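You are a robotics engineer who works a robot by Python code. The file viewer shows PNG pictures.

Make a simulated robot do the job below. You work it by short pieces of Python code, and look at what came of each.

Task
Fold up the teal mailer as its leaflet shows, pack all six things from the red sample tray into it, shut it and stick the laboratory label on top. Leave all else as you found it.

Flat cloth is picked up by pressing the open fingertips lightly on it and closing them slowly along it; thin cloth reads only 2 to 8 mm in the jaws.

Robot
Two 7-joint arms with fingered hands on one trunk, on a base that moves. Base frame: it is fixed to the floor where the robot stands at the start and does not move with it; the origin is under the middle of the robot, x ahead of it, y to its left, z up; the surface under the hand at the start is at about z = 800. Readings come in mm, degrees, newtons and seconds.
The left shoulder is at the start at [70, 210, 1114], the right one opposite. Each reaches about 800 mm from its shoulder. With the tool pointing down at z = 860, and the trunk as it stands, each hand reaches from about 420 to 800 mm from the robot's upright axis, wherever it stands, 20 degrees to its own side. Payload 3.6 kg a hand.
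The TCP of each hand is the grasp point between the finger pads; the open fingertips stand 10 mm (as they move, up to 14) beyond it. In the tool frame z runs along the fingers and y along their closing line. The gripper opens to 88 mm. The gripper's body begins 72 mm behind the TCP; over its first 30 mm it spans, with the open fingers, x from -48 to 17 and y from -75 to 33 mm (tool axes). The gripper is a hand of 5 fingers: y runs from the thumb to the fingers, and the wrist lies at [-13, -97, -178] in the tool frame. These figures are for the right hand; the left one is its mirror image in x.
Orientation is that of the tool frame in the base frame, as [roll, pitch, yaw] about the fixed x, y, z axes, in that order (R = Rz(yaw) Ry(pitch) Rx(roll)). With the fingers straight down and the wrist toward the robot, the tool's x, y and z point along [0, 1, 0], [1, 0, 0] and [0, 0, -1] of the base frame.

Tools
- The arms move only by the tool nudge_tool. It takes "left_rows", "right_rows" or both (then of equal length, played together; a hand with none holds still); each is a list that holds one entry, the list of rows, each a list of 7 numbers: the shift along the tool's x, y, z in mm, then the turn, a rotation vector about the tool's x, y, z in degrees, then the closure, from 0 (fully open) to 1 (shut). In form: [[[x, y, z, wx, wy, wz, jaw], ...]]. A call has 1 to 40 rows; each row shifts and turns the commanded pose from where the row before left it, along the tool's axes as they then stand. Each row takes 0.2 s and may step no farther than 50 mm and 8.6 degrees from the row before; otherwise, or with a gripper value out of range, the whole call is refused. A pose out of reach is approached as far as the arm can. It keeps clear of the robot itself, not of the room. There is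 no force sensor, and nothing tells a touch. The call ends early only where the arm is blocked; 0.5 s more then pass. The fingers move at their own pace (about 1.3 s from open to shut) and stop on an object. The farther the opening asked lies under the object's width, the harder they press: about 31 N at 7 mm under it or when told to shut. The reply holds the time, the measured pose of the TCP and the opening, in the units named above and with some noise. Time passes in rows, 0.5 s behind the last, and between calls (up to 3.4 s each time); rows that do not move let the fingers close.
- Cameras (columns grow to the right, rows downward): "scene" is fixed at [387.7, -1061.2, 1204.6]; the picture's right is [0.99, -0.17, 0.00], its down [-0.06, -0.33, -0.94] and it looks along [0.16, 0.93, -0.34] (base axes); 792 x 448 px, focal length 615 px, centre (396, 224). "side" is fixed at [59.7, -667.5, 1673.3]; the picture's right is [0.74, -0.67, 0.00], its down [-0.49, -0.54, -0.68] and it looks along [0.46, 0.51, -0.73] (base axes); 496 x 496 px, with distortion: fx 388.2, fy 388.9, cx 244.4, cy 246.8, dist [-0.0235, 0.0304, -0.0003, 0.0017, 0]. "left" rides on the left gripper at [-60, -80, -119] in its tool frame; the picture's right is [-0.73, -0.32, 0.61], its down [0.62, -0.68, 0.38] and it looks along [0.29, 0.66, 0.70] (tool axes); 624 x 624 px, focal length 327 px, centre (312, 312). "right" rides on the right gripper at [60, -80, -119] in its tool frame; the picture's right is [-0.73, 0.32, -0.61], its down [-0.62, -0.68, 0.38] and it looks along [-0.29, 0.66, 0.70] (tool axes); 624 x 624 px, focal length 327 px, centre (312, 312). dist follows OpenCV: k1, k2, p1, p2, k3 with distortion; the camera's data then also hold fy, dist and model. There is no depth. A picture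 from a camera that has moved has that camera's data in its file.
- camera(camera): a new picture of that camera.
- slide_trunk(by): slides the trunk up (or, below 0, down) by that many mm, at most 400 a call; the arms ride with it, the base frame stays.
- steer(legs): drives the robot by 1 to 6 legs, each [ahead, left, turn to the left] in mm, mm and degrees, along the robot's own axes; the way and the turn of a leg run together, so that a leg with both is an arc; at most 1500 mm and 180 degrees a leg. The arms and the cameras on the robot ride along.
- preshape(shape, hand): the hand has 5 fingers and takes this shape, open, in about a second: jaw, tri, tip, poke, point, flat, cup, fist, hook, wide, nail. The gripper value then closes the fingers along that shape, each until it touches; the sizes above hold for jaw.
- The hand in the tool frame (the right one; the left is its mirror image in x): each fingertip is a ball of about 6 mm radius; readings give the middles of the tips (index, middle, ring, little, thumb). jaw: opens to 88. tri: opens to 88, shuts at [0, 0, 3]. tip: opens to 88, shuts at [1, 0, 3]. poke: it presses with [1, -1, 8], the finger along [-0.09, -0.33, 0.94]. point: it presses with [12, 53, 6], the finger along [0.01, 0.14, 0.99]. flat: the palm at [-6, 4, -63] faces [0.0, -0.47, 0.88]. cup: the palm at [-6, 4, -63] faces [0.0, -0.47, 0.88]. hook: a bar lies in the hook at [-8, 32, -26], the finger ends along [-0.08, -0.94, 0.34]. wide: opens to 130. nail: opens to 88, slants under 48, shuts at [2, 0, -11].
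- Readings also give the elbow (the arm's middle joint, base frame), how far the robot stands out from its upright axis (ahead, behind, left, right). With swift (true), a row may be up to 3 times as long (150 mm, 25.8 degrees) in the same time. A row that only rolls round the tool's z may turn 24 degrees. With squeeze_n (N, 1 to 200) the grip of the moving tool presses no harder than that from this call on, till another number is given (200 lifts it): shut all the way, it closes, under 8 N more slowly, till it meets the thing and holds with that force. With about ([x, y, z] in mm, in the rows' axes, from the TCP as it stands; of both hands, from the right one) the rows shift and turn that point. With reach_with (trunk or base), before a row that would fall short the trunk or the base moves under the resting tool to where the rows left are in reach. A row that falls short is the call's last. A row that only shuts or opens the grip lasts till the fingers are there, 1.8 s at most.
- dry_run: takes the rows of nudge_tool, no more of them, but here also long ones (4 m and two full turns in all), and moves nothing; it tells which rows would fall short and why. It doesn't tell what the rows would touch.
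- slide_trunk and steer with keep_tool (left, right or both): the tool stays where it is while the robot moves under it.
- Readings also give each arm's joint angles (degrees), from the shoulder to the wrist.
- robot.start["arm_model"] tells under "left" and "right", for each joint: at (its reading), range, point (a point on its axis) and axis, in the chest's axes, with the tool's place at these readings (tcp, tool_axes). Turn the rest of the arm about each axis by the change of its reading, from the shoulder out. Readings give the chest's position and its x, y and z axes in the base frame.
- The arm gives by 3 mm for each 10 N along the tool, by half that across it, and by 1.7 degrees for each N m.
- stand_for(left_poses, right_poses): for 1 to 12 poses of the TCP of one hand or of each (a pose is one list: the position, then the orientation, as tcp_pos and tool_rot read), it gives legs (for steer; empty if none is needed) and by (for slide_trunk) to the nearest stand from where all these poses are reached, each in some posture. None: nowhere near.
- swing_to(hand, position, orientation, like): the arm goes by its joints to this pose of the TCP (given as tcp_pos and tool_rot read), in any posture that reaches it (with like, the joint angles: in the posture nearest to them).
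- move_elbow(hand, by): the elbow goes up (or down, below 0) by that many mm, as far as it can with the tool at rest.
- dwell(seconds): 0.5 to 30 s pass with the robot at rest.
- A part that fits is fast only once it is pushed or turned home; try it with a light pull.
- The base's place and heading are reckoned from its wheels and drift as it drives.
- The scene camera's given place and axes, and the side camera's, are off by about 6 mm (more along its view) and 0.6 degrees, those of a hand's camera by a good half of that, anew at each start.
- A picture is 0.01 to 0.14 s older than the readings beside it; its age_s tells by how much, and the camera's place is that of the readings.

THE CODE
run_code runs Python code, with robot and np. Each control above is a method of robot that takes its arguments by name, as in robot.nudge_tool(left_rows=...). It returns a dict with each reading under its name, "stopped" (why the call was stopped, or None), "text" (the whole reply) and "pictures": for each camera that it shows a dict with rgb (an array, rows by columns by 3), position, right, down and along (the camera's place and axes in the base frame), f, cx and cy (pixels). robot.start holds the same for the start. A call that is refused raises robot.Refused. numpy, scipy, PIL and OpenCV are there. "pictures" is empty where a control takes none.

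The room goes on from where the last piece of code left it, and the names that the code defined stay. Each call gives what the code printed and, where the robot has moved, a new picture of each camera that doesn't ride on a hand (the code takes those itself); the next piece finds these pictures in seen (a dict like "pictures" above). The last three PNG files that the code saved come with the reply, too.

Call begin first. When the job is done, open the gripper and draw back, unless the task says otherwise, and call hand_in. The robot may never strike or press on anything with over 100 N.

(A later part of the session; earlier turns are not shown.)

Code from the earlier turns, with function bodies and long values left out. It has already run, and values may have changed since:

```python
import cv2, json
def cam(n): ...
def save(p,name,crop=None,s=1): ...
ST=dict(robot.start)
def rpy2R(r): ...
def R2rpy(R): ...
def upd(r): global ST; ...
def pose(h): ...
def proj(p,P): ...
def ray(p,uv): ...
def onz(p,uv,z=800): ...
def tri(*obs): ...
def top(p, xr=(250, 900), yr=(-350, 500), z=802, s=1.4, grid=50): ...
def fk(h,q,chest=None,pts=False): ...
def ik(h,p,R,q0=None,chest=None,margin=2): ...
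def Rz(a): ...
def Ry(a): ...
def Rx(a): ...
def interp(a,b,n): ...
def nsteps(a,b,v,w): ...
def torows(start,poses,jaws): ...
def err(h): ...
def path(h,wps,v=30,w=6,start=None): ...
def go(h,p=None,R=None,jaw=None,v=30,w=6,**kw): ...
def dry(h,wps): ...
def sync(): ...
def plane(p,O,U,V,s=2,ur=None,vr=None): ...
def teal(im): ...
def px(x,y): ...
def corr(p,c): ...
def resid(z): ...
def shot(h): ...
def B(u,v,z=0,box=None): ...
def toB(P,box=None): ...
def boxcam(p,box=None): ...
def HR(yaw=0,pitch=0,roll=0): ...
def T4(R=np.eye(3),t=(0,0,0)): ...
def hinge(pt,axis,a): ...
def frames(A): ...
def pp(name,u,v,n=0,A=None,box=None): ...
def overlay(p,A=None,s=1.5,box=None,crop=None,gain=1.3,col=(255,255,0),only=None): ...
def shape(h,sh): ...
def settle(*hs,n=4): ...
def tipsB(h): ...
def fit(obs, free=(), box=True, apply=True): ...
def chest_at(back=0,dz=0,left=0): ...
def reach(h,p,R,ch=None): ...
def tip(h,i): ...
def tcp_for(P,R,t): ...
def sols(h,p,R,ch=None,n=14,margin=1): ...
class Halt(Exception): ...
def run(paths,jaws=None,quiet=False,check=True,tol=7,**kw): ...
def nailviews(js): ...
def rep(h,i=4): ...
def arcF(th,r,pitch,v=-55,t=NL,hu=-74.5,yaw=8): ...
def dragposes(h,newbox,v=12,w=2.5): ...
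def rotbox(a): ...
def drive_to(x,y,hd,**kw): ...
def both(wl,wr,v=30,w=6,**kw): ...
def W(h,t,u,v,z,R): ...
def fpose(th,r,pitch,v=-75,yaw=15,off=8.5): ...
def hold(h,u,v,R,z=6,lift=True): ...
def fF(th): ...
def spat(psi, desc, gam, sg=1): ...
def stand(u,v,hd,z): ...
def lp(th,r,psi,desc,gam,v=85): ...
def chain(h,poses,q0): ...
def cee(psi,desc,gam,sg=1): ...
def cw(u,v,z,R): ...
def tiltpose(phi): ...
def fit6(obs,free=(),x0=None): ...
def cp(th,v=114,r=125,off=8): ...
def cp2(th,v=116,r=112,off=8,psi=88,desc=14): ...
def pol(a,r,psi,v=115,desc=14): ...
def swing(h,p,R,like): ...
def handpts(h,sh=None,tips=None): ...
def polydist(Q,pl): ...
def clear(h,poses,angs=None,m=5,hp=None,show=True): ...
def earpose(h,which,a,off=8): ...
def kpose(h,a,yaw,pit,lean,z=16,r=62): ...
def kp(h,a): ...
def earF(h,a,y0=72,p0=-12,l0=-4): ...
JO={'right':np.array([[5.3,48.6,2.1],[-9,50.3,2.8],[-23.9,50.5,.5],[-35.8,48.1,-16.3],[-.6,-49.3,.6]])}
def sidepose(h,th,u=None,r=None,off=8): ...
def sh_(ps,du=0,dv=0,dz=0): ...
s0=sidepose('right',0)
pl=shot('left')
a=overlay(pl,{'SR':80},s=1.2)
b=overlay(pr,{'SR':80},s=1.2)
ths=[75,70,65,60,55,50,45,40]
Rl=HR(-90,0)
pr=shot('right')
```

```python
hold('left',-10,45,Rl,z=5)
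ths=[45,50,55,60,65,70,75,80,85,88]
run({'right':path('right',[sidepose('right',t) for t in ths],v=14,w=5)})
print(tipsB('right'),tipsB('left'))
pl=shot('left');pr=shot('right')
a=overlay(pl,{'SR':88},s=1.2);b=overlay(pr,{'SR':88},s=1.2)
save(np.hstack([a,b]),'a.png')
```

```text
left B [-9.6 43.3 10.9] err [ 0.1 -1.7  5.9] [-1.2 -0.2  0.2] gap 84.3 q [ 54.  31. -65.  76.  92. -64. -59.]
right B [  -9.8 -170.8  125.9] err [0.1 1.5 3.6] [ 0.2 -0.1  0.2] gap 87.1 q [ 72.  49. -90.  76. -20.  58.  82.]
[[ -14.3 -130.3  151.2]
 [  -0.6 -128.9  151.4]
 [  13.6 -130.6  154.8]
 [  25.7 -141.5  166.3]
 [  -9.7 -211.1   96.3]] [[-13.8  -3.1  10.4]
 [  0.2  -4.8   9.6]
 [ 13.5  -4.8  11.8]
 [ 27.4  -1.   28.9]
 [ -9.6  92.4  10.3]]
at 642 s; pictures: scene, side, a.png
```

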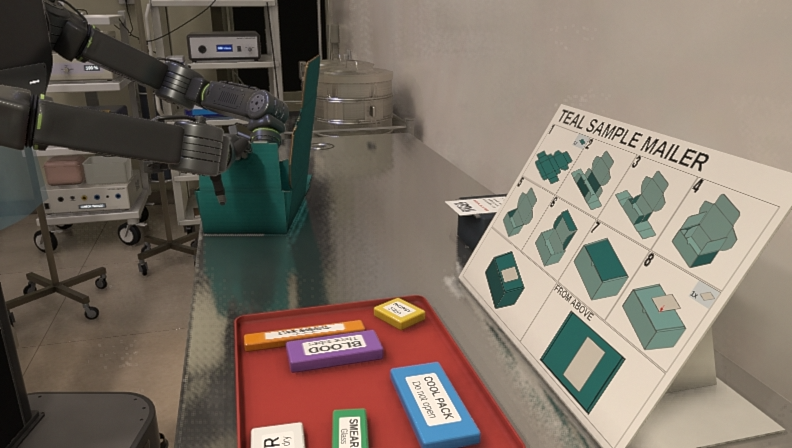

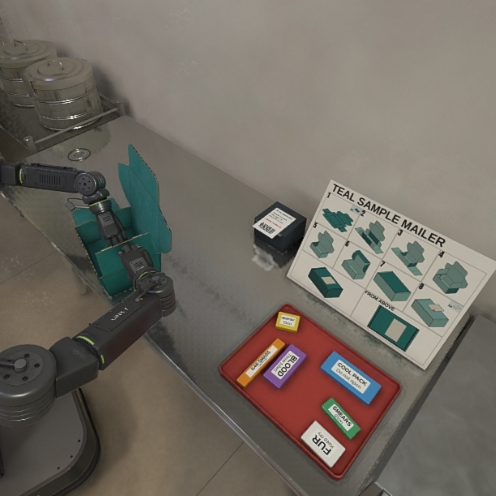

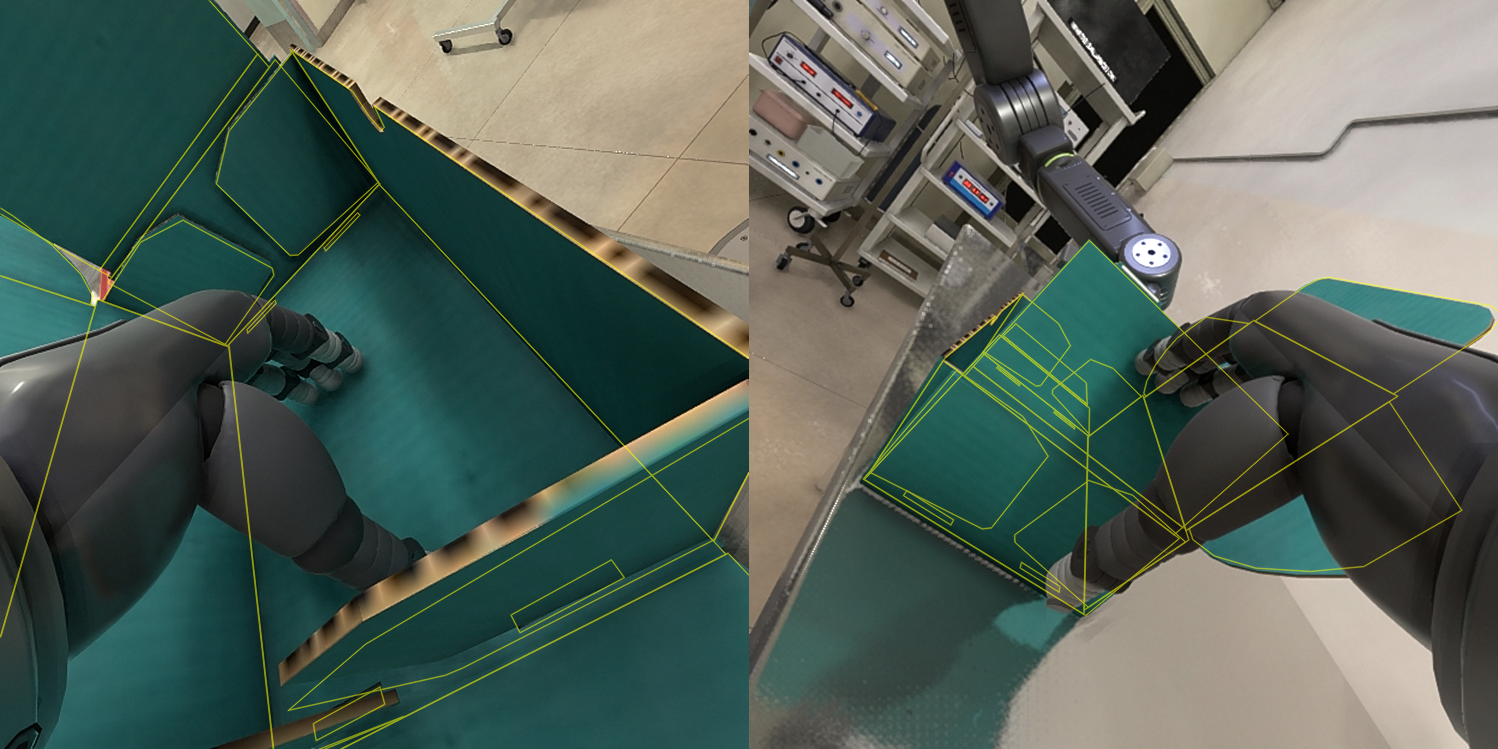

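```python
def rollpose(h,phi,r=66,pitch=-28,u=-12,off=8):
    # phi: inner panel angle from upright (0) to level (90)
    sg=1 if h=='left' else -1;a=np.radians(phi)
    hv=np.interp(phi,[0,90],[118.5,113]);hz=np.interp(phi,[0,90],[87,85])
    v=hv-r*np.sin(a)+off*np.cos(a);z=hz+r*np.cos(a)+off*np.sin(a)
    R=HR(-sg*90,pitch)
    return tcp_for(B(u,sg*v,z),R,JO[h][0]),R
ph=[0,15,30,45]
for p_ in [0,15,30,45,60,75,90]:
    q=rollpose('right',p_);print(p_,toB(q[0]),toB(q[0]+q[1]@JO['right'][4]))
run({'right':path('right',[rollpose('right',t) for t in ph],v=6,w=4)})
print(tipsB('right'),tipsB('left'))
pl=shot('left');pr=shot('right')
A={'SR':90,'SR1':25,'SR2':20}
a=overlay(pl,A,s=1.2);b=overlay(pr,A,s=1.2)
save(np.hstack([a,b]),'a.png')
```

```text
0 [  -6.7 -170.1  131.3] [  -6.8 -213.8  107. ]
15 [  -6.7 -151.8  130.8] [  -6.8 -195.6  106.5]
30 [  -6.7 -134.2  125.8] [  -6.8 -177.9  101.5]
45 [  -6.7 -118.3  116.6] [  -6.8 -162.1   92.3]
60 [  -6.7 -105.3  103.9] [  -6.8 -149.    79.6]
75 [ -6.7 -95.8  88.4] [  -6.8 -139.6   64.2]
90 [ -6.7 -90.6  71.3] [  -6.8 -134.3   47. ]
right B [  -5.  -117.3  117.2] err [1.9 0.7 0.6] [ 0.2 -0.2  0.3] gap 87.2 q [ 79.  43. -97.  80. -25.  49.  89.]
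[[  -9.6  -74.   137.3]
 [   3.1  -70.7  138.2]
 [  18.3  -73.9  141.1]
 [  30.4  -83.2  153.8]
 [  -4.8 -160.9   92.8]] [[-13.5  -5.6  10.8]
 [  0.5  -7.1  10.1]
 [ 13.8  -7.1  12.3]
 [ 27.7  -3.1  29.5]
 [ -8.8  92.6   9.3]]
at 647 s; pictures: scene, side, a.png
```

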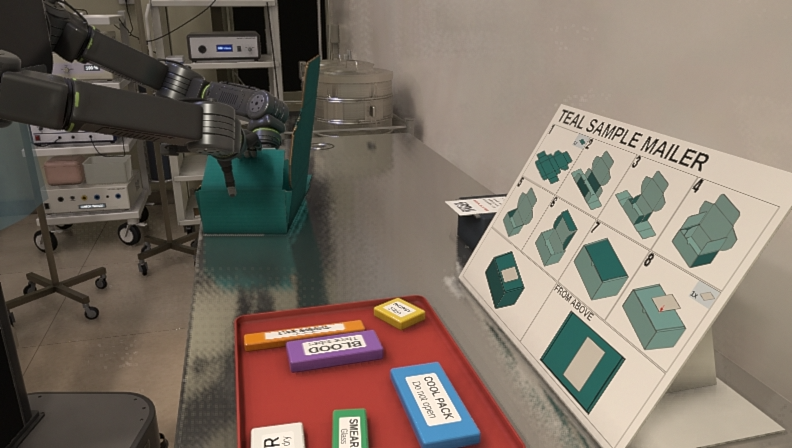

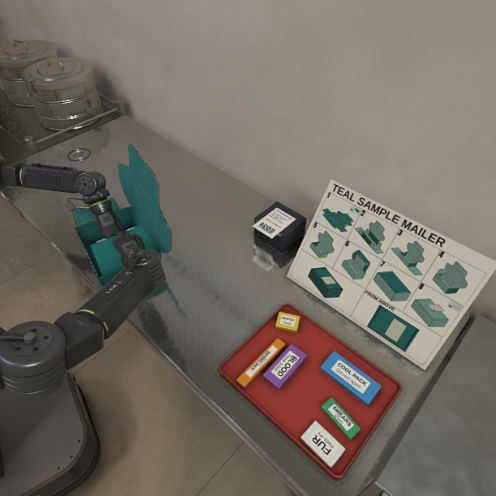

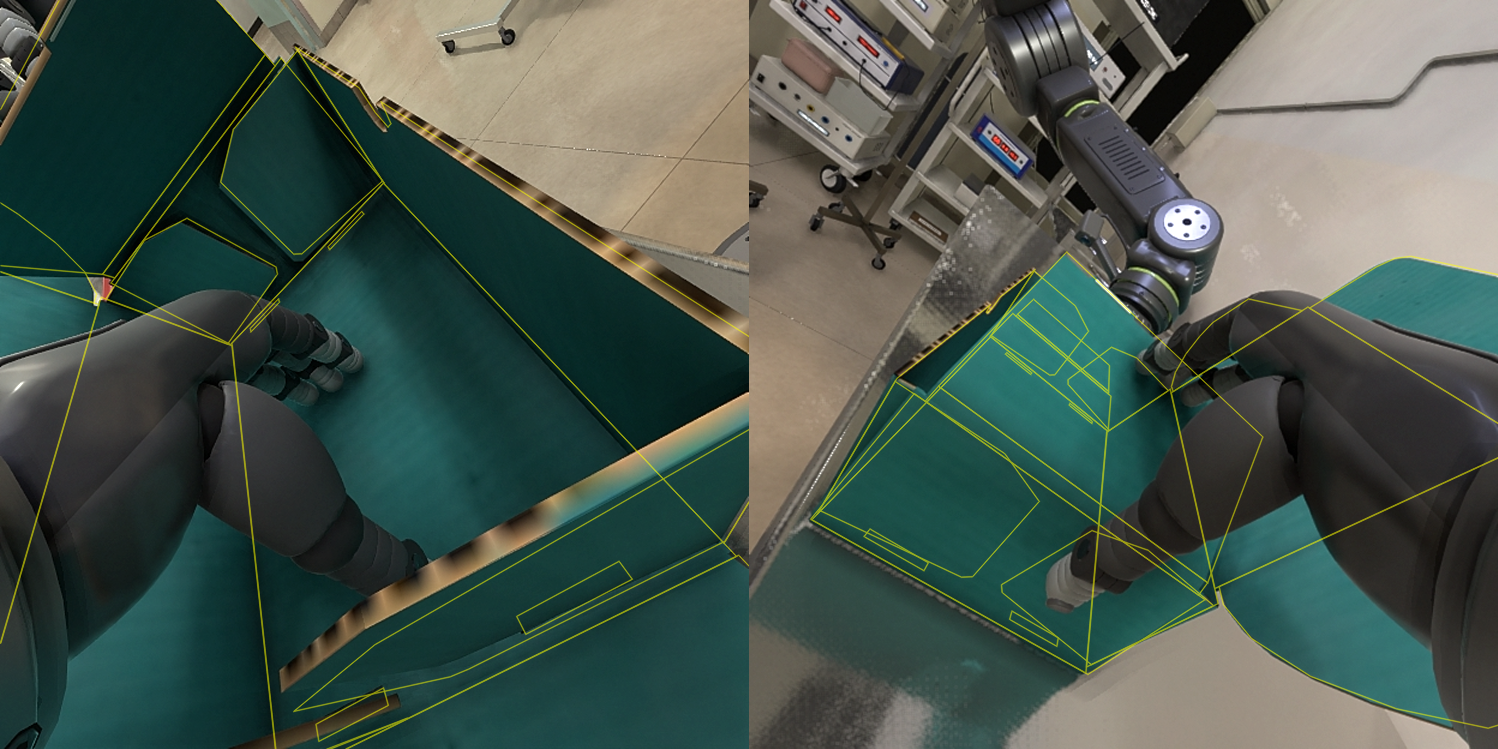

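```python
run({'right':path('right',[rollpose('right',t) for t in [60,75,90]],v=6,w=4)})
print(tipsB('right'),tipsB('left'))
pl=shot('left');pr=shot('right')
A={'SR':90,'SR1':50,'SR2':40}
a=overlay(pl,A,s=1.2);b=overlay(pr,A,s=1.2)
save(np.hstack([a,b]),'a.png')
```

```text
right B [ -7.8 -88.6  72.9] err [-0.7  2.2  1.6] [ 0.2 -0.2  0.4] gap 87.3 q [ 73.  38. -97.  75. -25.  46.  86.]
[[ -13.3  -44.9   94. ]
 [   1.3  -43.5   93.9]
 [  15.4  -45.1   96.8]
 [  27.6  -54.4  109.5]
 [  -7.5 -132.2   48.5]] [[-13.6  -5.6  10.9]
 [  0.5  -7.4   9.7]
 [ 13.6  -7.2  12.5]
 [ 27.5  -3.2  29.6]
 [ -8.9  88.2   9.6]]
at 652 s; pictures: scene, side, a.png
```

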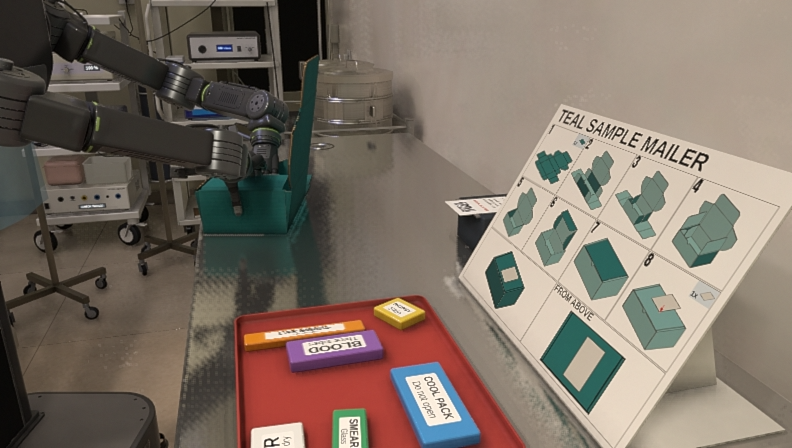

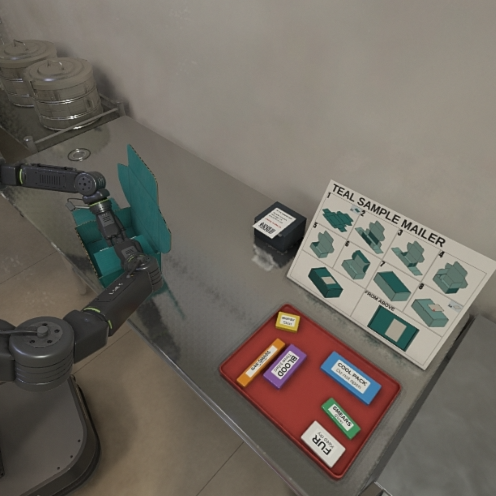

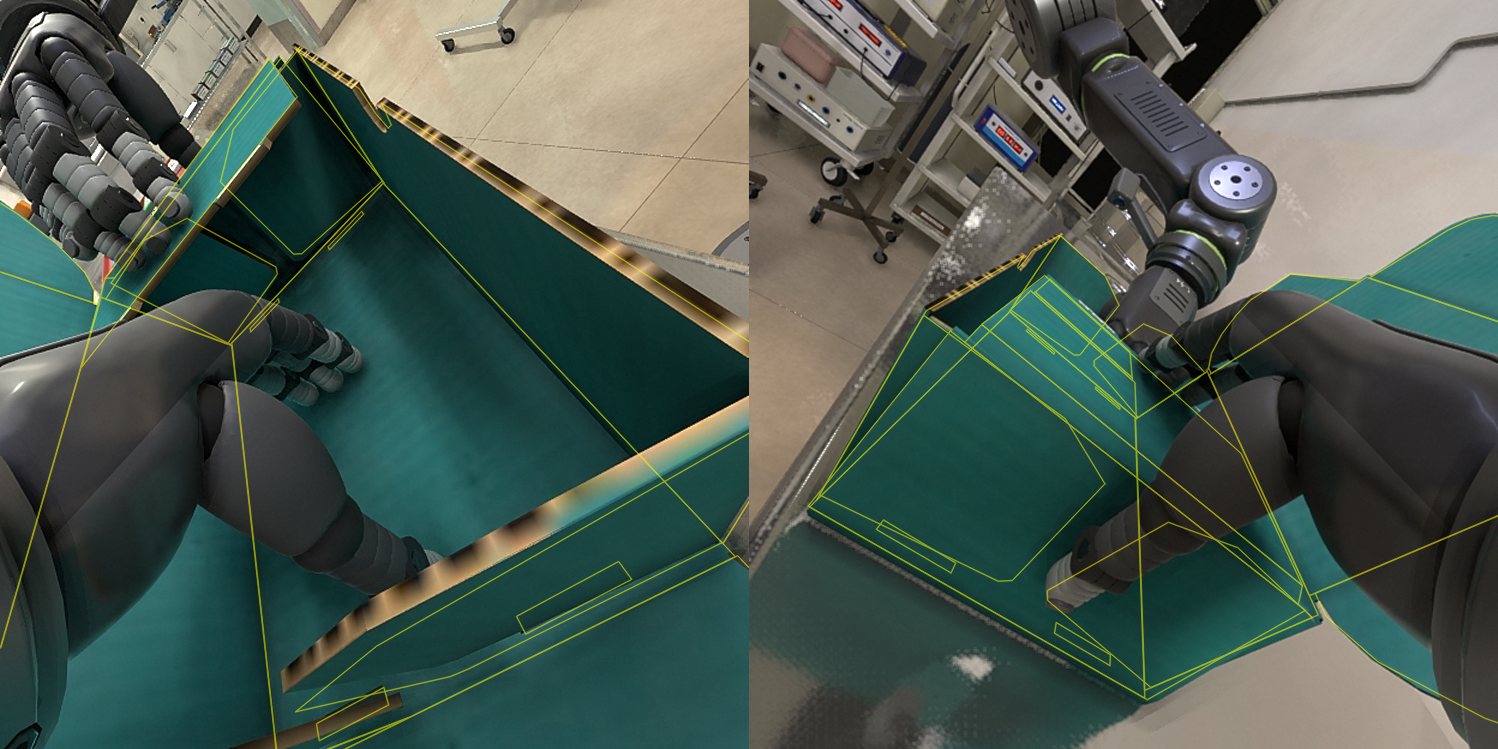

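```python
def pinchpose(h,psi,u=-7,vt=127.5,r=None,zt=None):
    sg=1 if h=='left' else -1;a=np.radians(psi)
    r=np.interp(psi,[90,110,130,150,170,180],[66,62,57,50,44,42]) if r is None else r
    f=np.array([-112+r*np.sin(a)-8*np.cos(a),85+r*np.cos(a)+8*np.sin(a)])
    t=np.array([-np.interp(psi,[90,105],[134,vt]),np.interp(psi,[90,110,130,150,180],[47,42,41,42,43]) if zt is None else zt])
    d=np.linalg.norm(f-t);pitch=-np.degrees(np.arctan2(*(f-t)[::-1]));R=HR(-sg*90,pitch);m=(f+t)/2
    return (tcp_for(B(u,-sg*m[0],m[1]),R,[0,0,2]),R),float(np.clip((99.5-d)/87,0,1))
for s in [90,100,110,120,130,140,150,160,170,180]:
    (p,R_),j=pinchpose('right',s);print(s,toB(p),round(j,2))
ps_=[90,95,100,105,109,113,117,121,125,129,133,137,140]
L=[pinchpose('right',s) for s in ps_]
js=[l[1] for l in L];print(np.round(np.array(js)*88,1))
```

```text
90 [ -7.  -90.9  71.8] 0.0
100 [ -7.  -89.5  65. ] 0.11
110 [ -7.  -90.   58.5] 0.2
120 [ -7.  -92.5  53.8] 0.29
130 [ -7.  -95.8  49.7] 0.39
140 [ -7.  -99.8  47.3] 0.49
150 [  -7.  -103.9   45.8] 0.6
160 [  -7. -108.   45.] 0.69
170 [  -7.  -112.    44.9] 0.79
180 [  -7.  -115.8   45. ] 0.87
[ 0.2  4.7  9.5 14.5 17.1 20.2 23.4 26.6 30.  33.3 37.  40.7 43.5]
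at 652 s; pictures: none, as the robot has not moved
```

```python
ps_=[96,101,106,111,116,121,126,131,136,140]
L=[pinchpose('right',s) for s in ps_]
run({'right':[l[0] for l in L]},{'right':[l[1] for l in L]})
print(tipsB('right'),tipsB('left'))
pl=shot('left');pr=shot('right')
A={'SR':90,'SR1':75,'SR2':65}
a=overlay(pl,A,s=1.2);b=overlay(pr,A,s=1.2)
save(np.hstack([a,b]),'a.png')
```

```text
right B [ -6.1 -96.2  49. ] err [1.5 3.4 1.7] [ 0.1 -0.1 -0. ] gap 64.6 q [  87.   32. -114.   79.  -38.   39.  104.]
[[ -10.7  -63.5   49.4]
 [   2.6  -57.8   51.3]
 [  16.6  -63.9   53.7]
 [  30.5  -64.3   64.4]
 [  -6.  -128.1   40.4]] [[-13.4  -5.5  10.9]
 [  0.7  -7.2   9.6]
 [ 13.9  -7.   12.4]
 [ 27.8  -3.1  29.5]
 [ -9.6  88.9  10.4]]
at 657 s; pictures: scene, side, a.png
```

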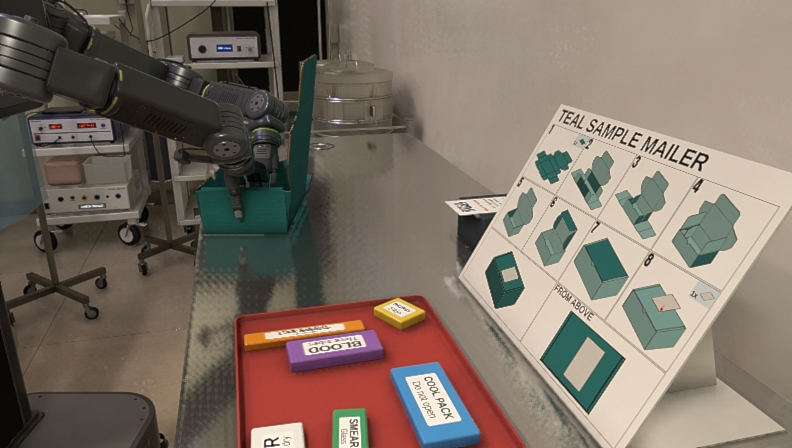

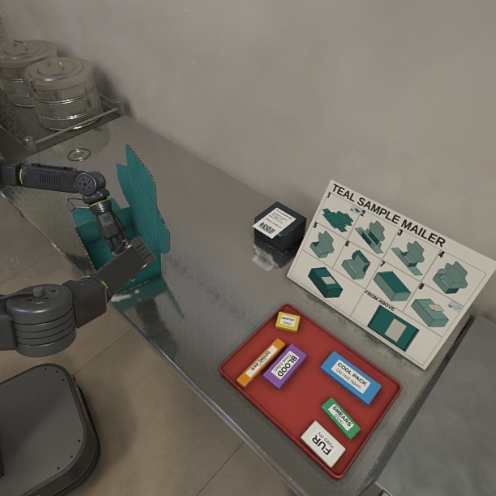

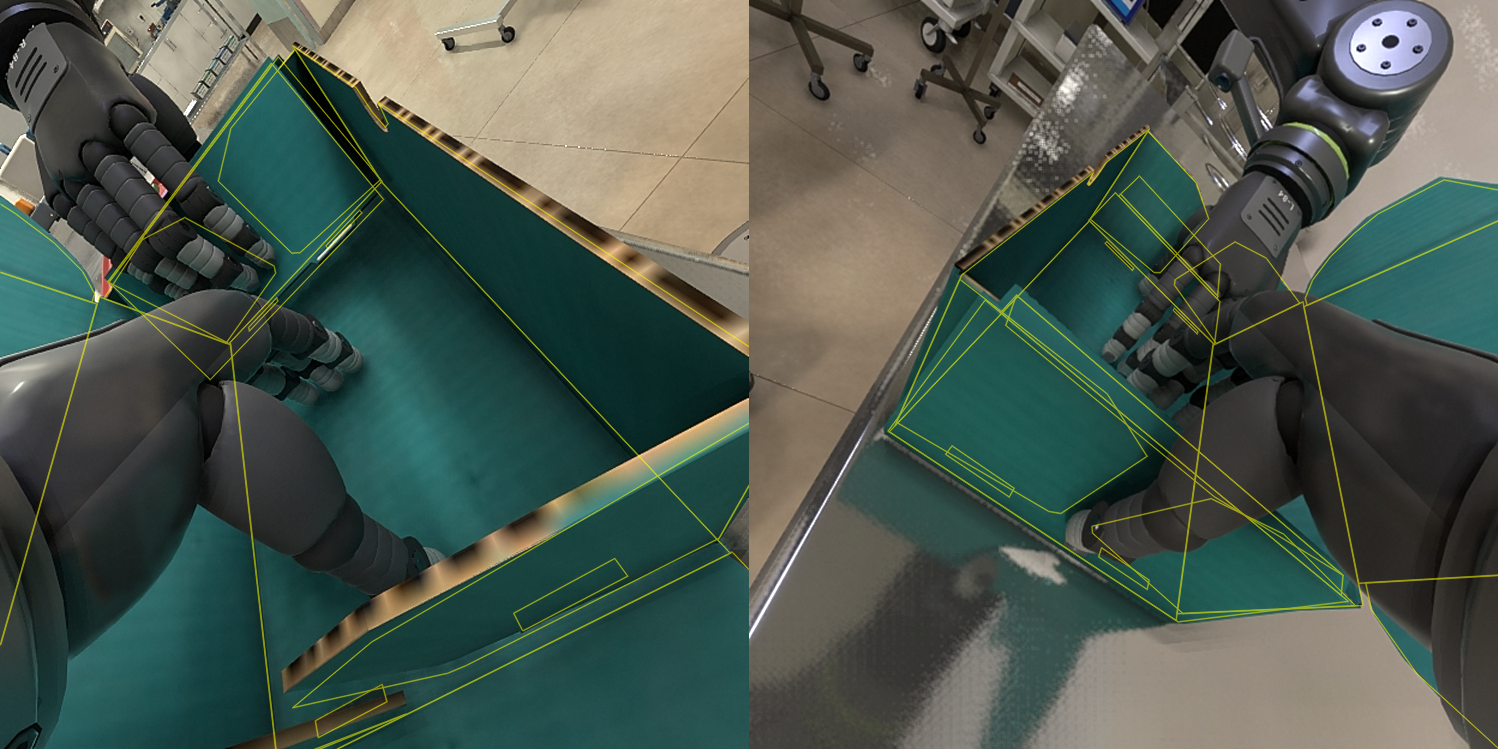

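```python
upd(robot.dwell(seconds=1.0));print(ST['right_finger_gap'],tipsB('right'),err('right'))
pl=shot('left');pr=shot('right')
save(pl,'a.png',crop=(0,0,400,400),s=2.5);save(pr,'b.png',crop=(80,120,560,560),s=2.2)
```

```text
42.0 [[ -11.5  -72.2   48. ]
 [   3.3  -69.6   49.3]
 [  16.4  -71.3   52.6]
 [  30.2  -76.1   61.7]
 [  -6.3 -125.9   42. ]] (array([1.2, 3. , 1.5]), array([ 0.1, -0.2, -0. ]))
at 660 s; pictures: scene, side, a.png, b.png
```

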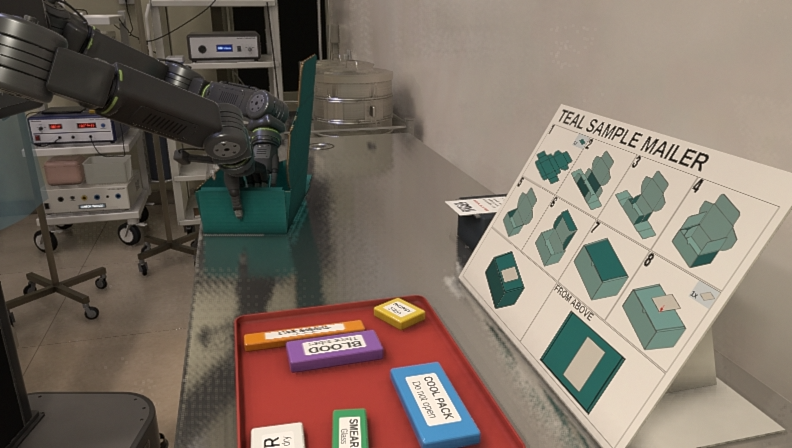

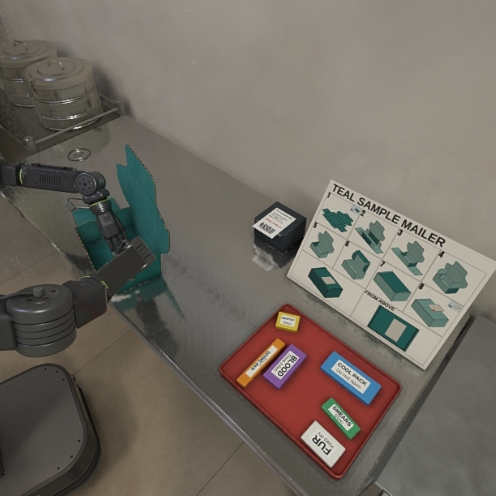

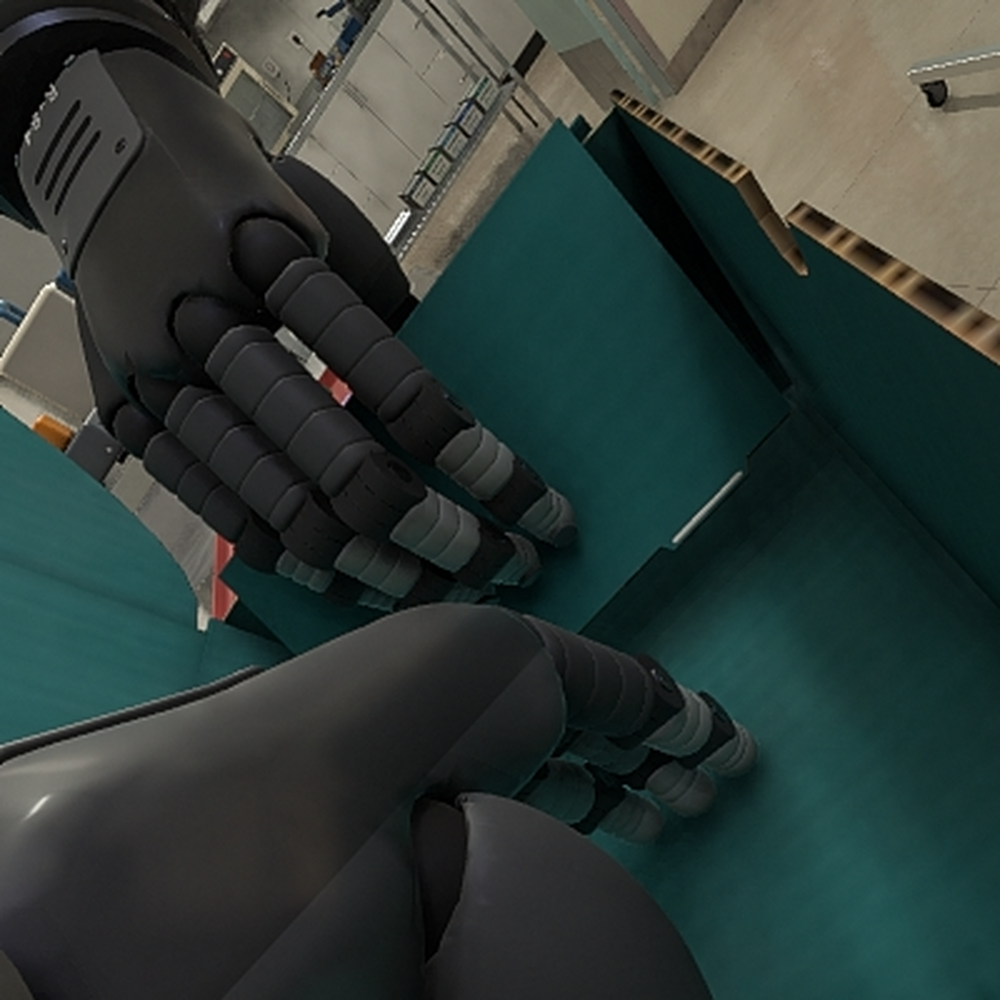

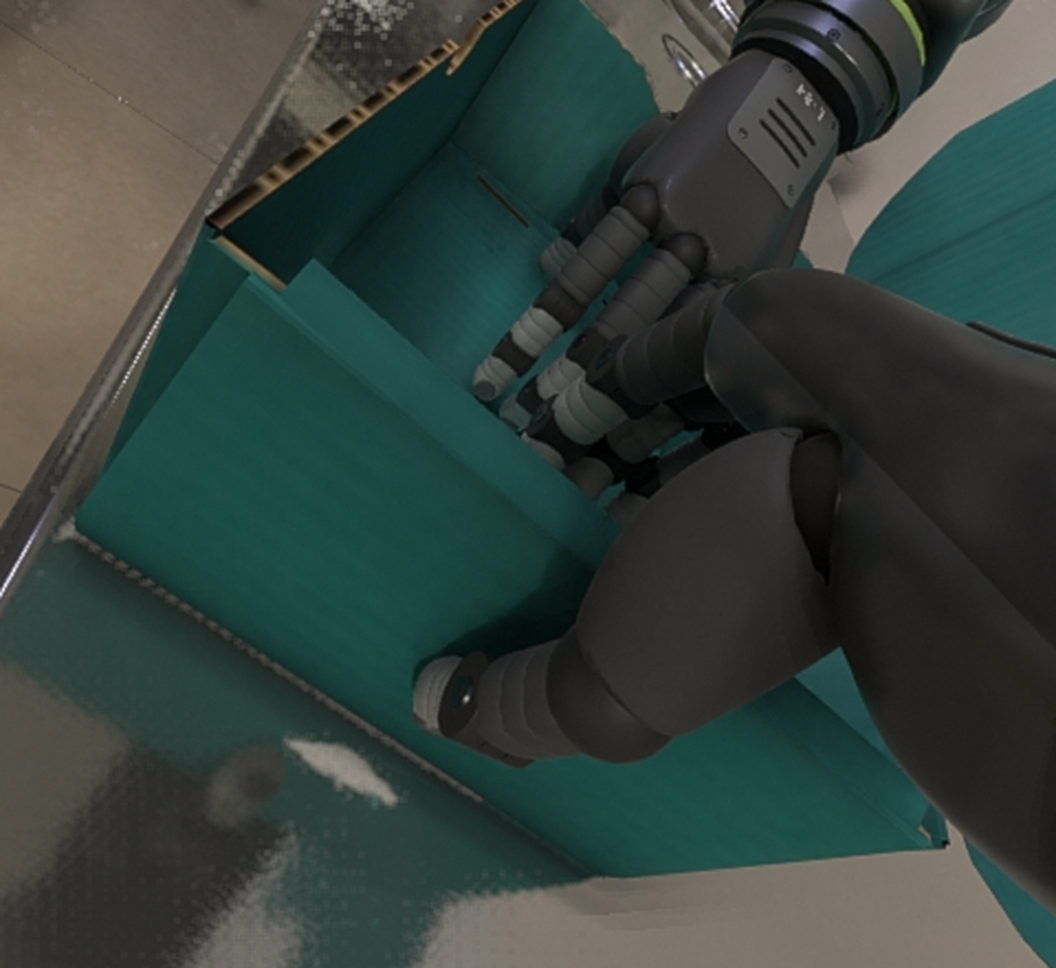

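```python
for s in [148,156,165]:
    q,j=pinchpose('right',s,vt=129.5)
    run({'right':path('right',[q],v=3)},{'right':j},quiet=True);upd(robot.dwell(seconds=1.0))
    print(s,round(88*(1-j),1),ST['right_finger_gap'],tipsB('right')[[0,1,4]].tolist(),err('right')[0])
pl=shot('left');pr=shot('right')
save(pl,'a.png',crop=(0,0,400,400),s=2.5);save(pr,'b.png',crop=(80,120,560,560),s=2.2)
```

```text
148 39.3 38.1 [[-10.373394246311666, -77.55491402424207, 47.02986143125611], [2.729517197160608, -75.21944580626823, 45.546857753797326], [-6.6733069217848735, -126.31938800026376, 43.357609855889905]] [1.6 3.6 0.9]
156 32.3 29.9 [[-12.827456226747023, -83.95393520104557, 44.06769235106583], [1.3770883684370774, -80.53057983999989, 45.16839708687223], [-8.407302637147781, -127.37249062766526, 43.17814926053802]] [0.  4.1 2.1]
165 24.8 24.8 [[-13.868145778178311, -89.11561026319708, 42.50306453852579], [0.23280362191853818, -88.38423093488024, 43.54148174467127], [-8.404061919124672, -126.54564875571214, 42.75998092584109]] [-0.6  4.1  1.4]
at 668 s; pictures: scene, side, a.png, b.png
```

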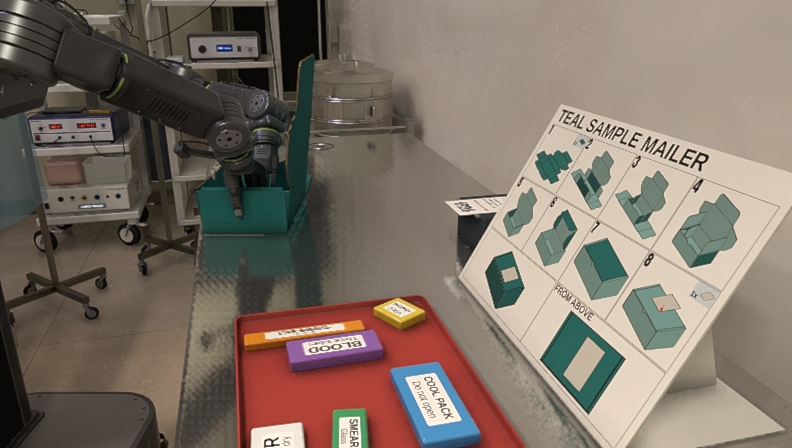

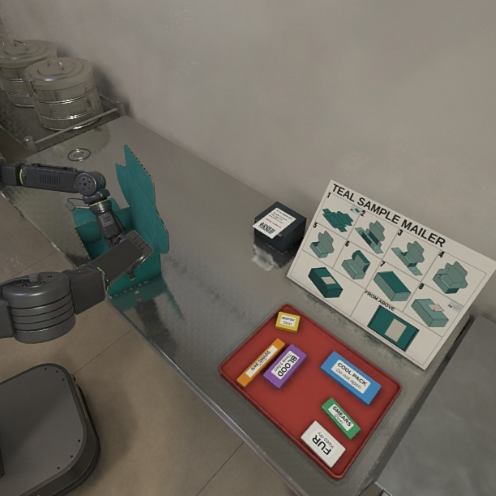

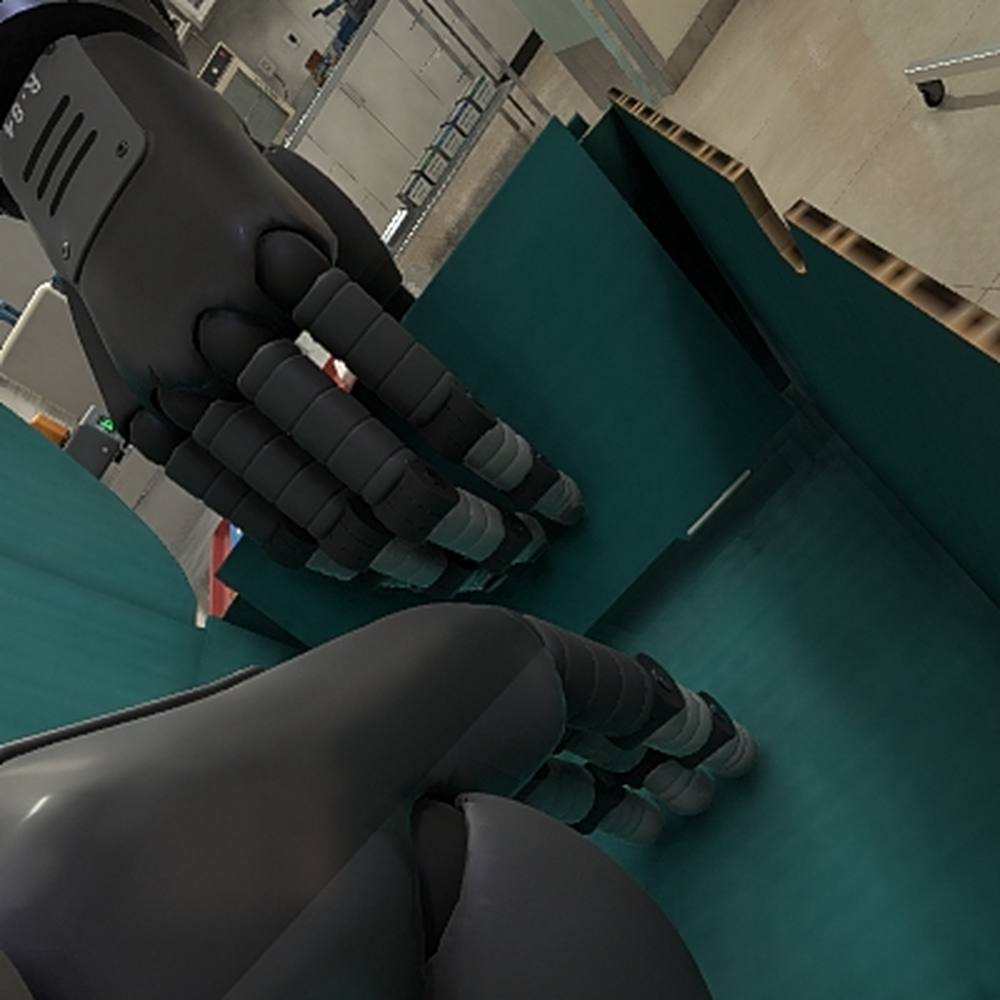

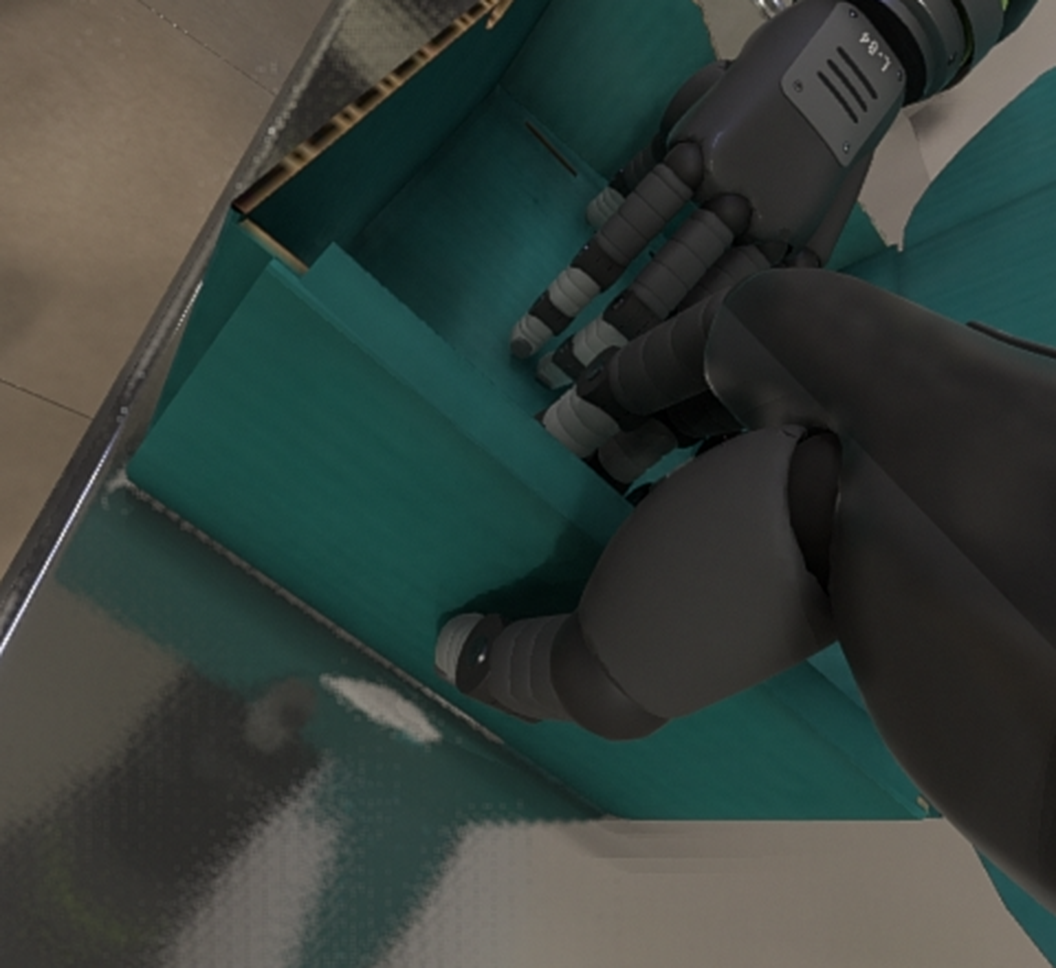

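```python
np.set_printoptions(precision=1,suppress=True,linewidth=200)
for s in [172,180]:
    q,j=pinchpose('right',s,vt=129.5)
    run({'right':path('right',[q],v=2)},{'right':j},quiet=True);upd(robot.dwell(seconds=1.0))
    print(s,round(88*(1-j),1),ST['right_finger_gap'],tipsB('right')[[0,1,4]].ravel(),err('right')[0])
go('right',jaw=1.0);upd(robot.dwell(seconds=1.0))
print(ST['right_finger_gap'],tipsB('right').ravel(),err('right')[0])
pl=shot('left');pr=shot('right')
save(pl,'a.png',crop=(0,0,400,400),s=2.5);save(pr,'b.png',crop=(80,120,560,560),s=2.2)
```

```text
172 19.2 18.0 [ -11.7  -91.5   40.1    2.4  -91.7   41.2   -7.7 -126.1   41.6] [0.4 5.5 0.5]
180 13.1 15.7 [ -14.5  -97.4   42.7    0.3  -96.9   42.4   -9.  -126.9   44.3] [-1.3  4.5  0.9]
right B [  -6.3 -112.5   45.9] err [1.4 4.1 0.9] [ 0.1 -0.1  0.2] gap 12.0 q [  92.   30. -120.   80.  -43.   39.  111.]
11.5 [ -11.6  -99.2   42.4    3.3  -98.6   42.8   16.8  -99.7   45.5   30.4 -102.1   55.7   -6.5 -124.3   43.7] [1.5 4.2 0.9]
at 676 s; pictures: scene, side, a.png, b.png
```

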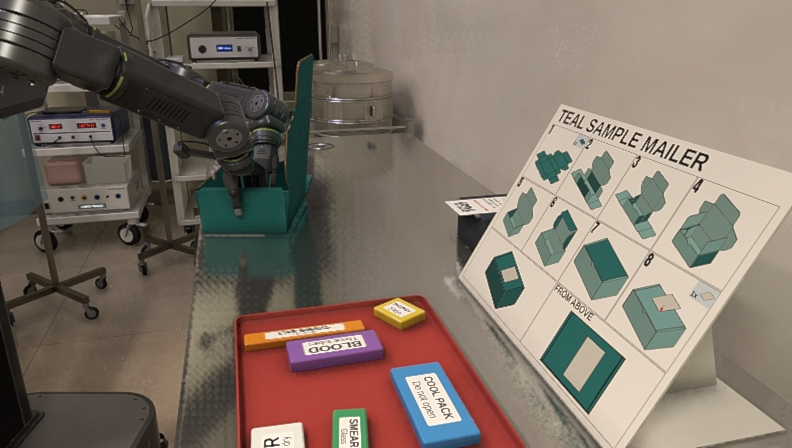

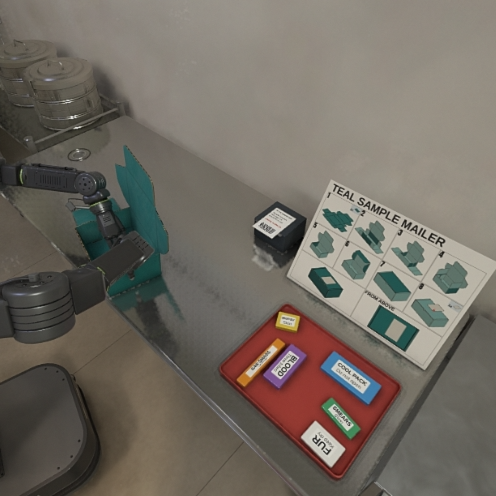

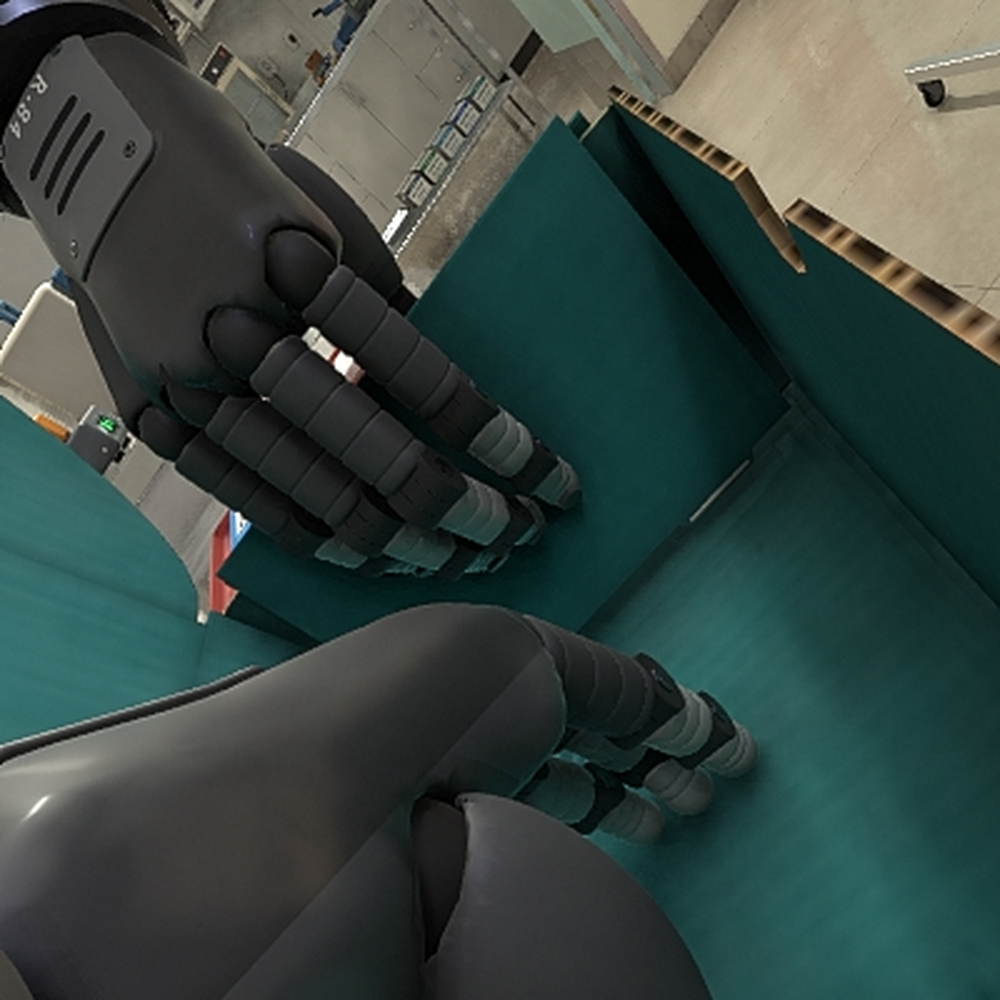

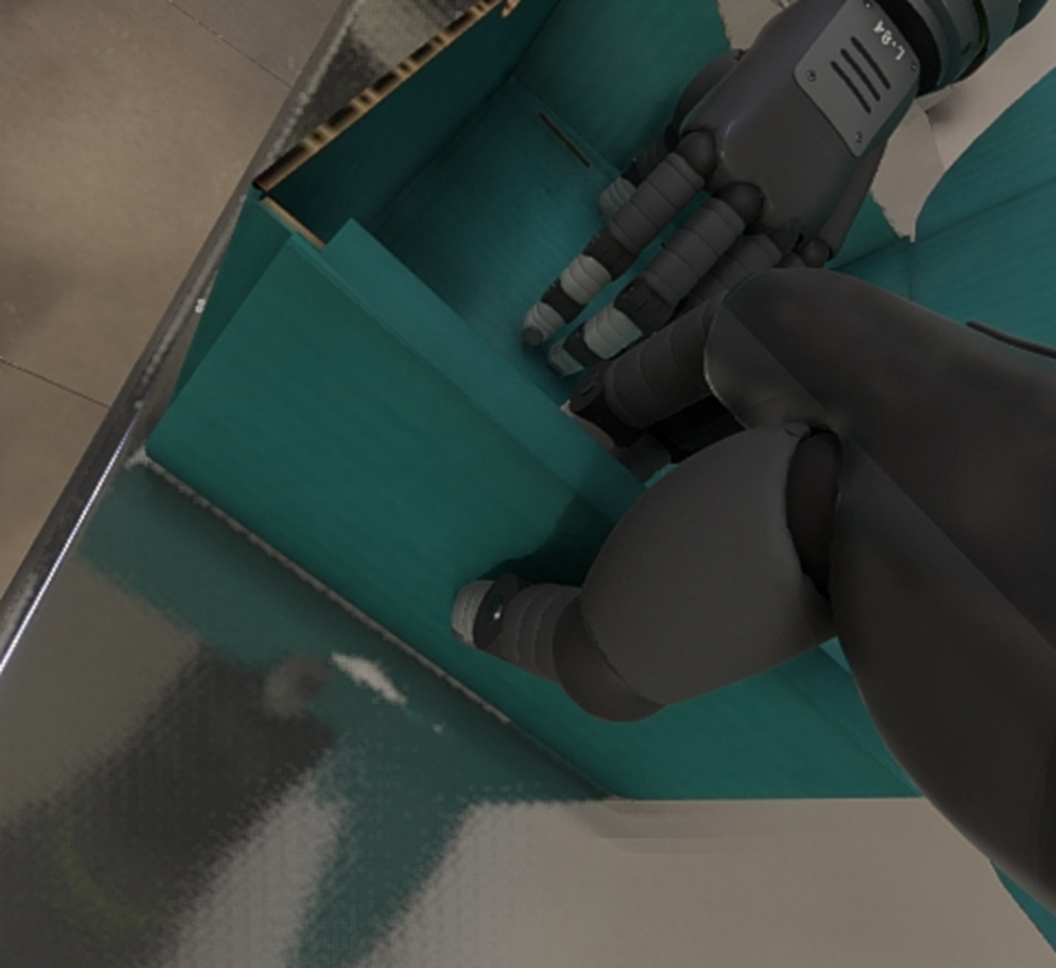

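```python
def zoom(p,crop,s,gain=2.0,gamma=.8):
    im=p['rgb'][crop[1]:crop[3],crop[0]:crop[2]].astype(float)
    im=np.clip((im/255*gain),0,1)**gamma*255
    return cv2.resize(im.astype(np.uint8),None,fx=s,fy=s,interpolation=cv2.INTER_CUBIC)
def avg(h,n=4):
    ps=[shot(h) for i in range(n)];p=dict(ps[-1]);ims=[q['rgb'].astype(float) for q in ps];m=np.mean([i.mean() for i in ims])
    p['rgb']=np.clip(np.mean([i*m/i.mean() for i in ims],0),0,255).astype(np.uint8);return p
pl=avg('left')
a=zoom(pl,(230,130,350,250),8,3.0);b=zoom(pl,(180,10,300,130),8,2.2)
save(np.hstack([a,b]),'a.png')
A={'SR':90,'SR1':80,'SR2':97}
save(overlay(pl,A,s=6,crop=(180,10,350,250),gain=2.2),'b.png')
```

```text
at 678 s; pictures: a.png, b.png
```

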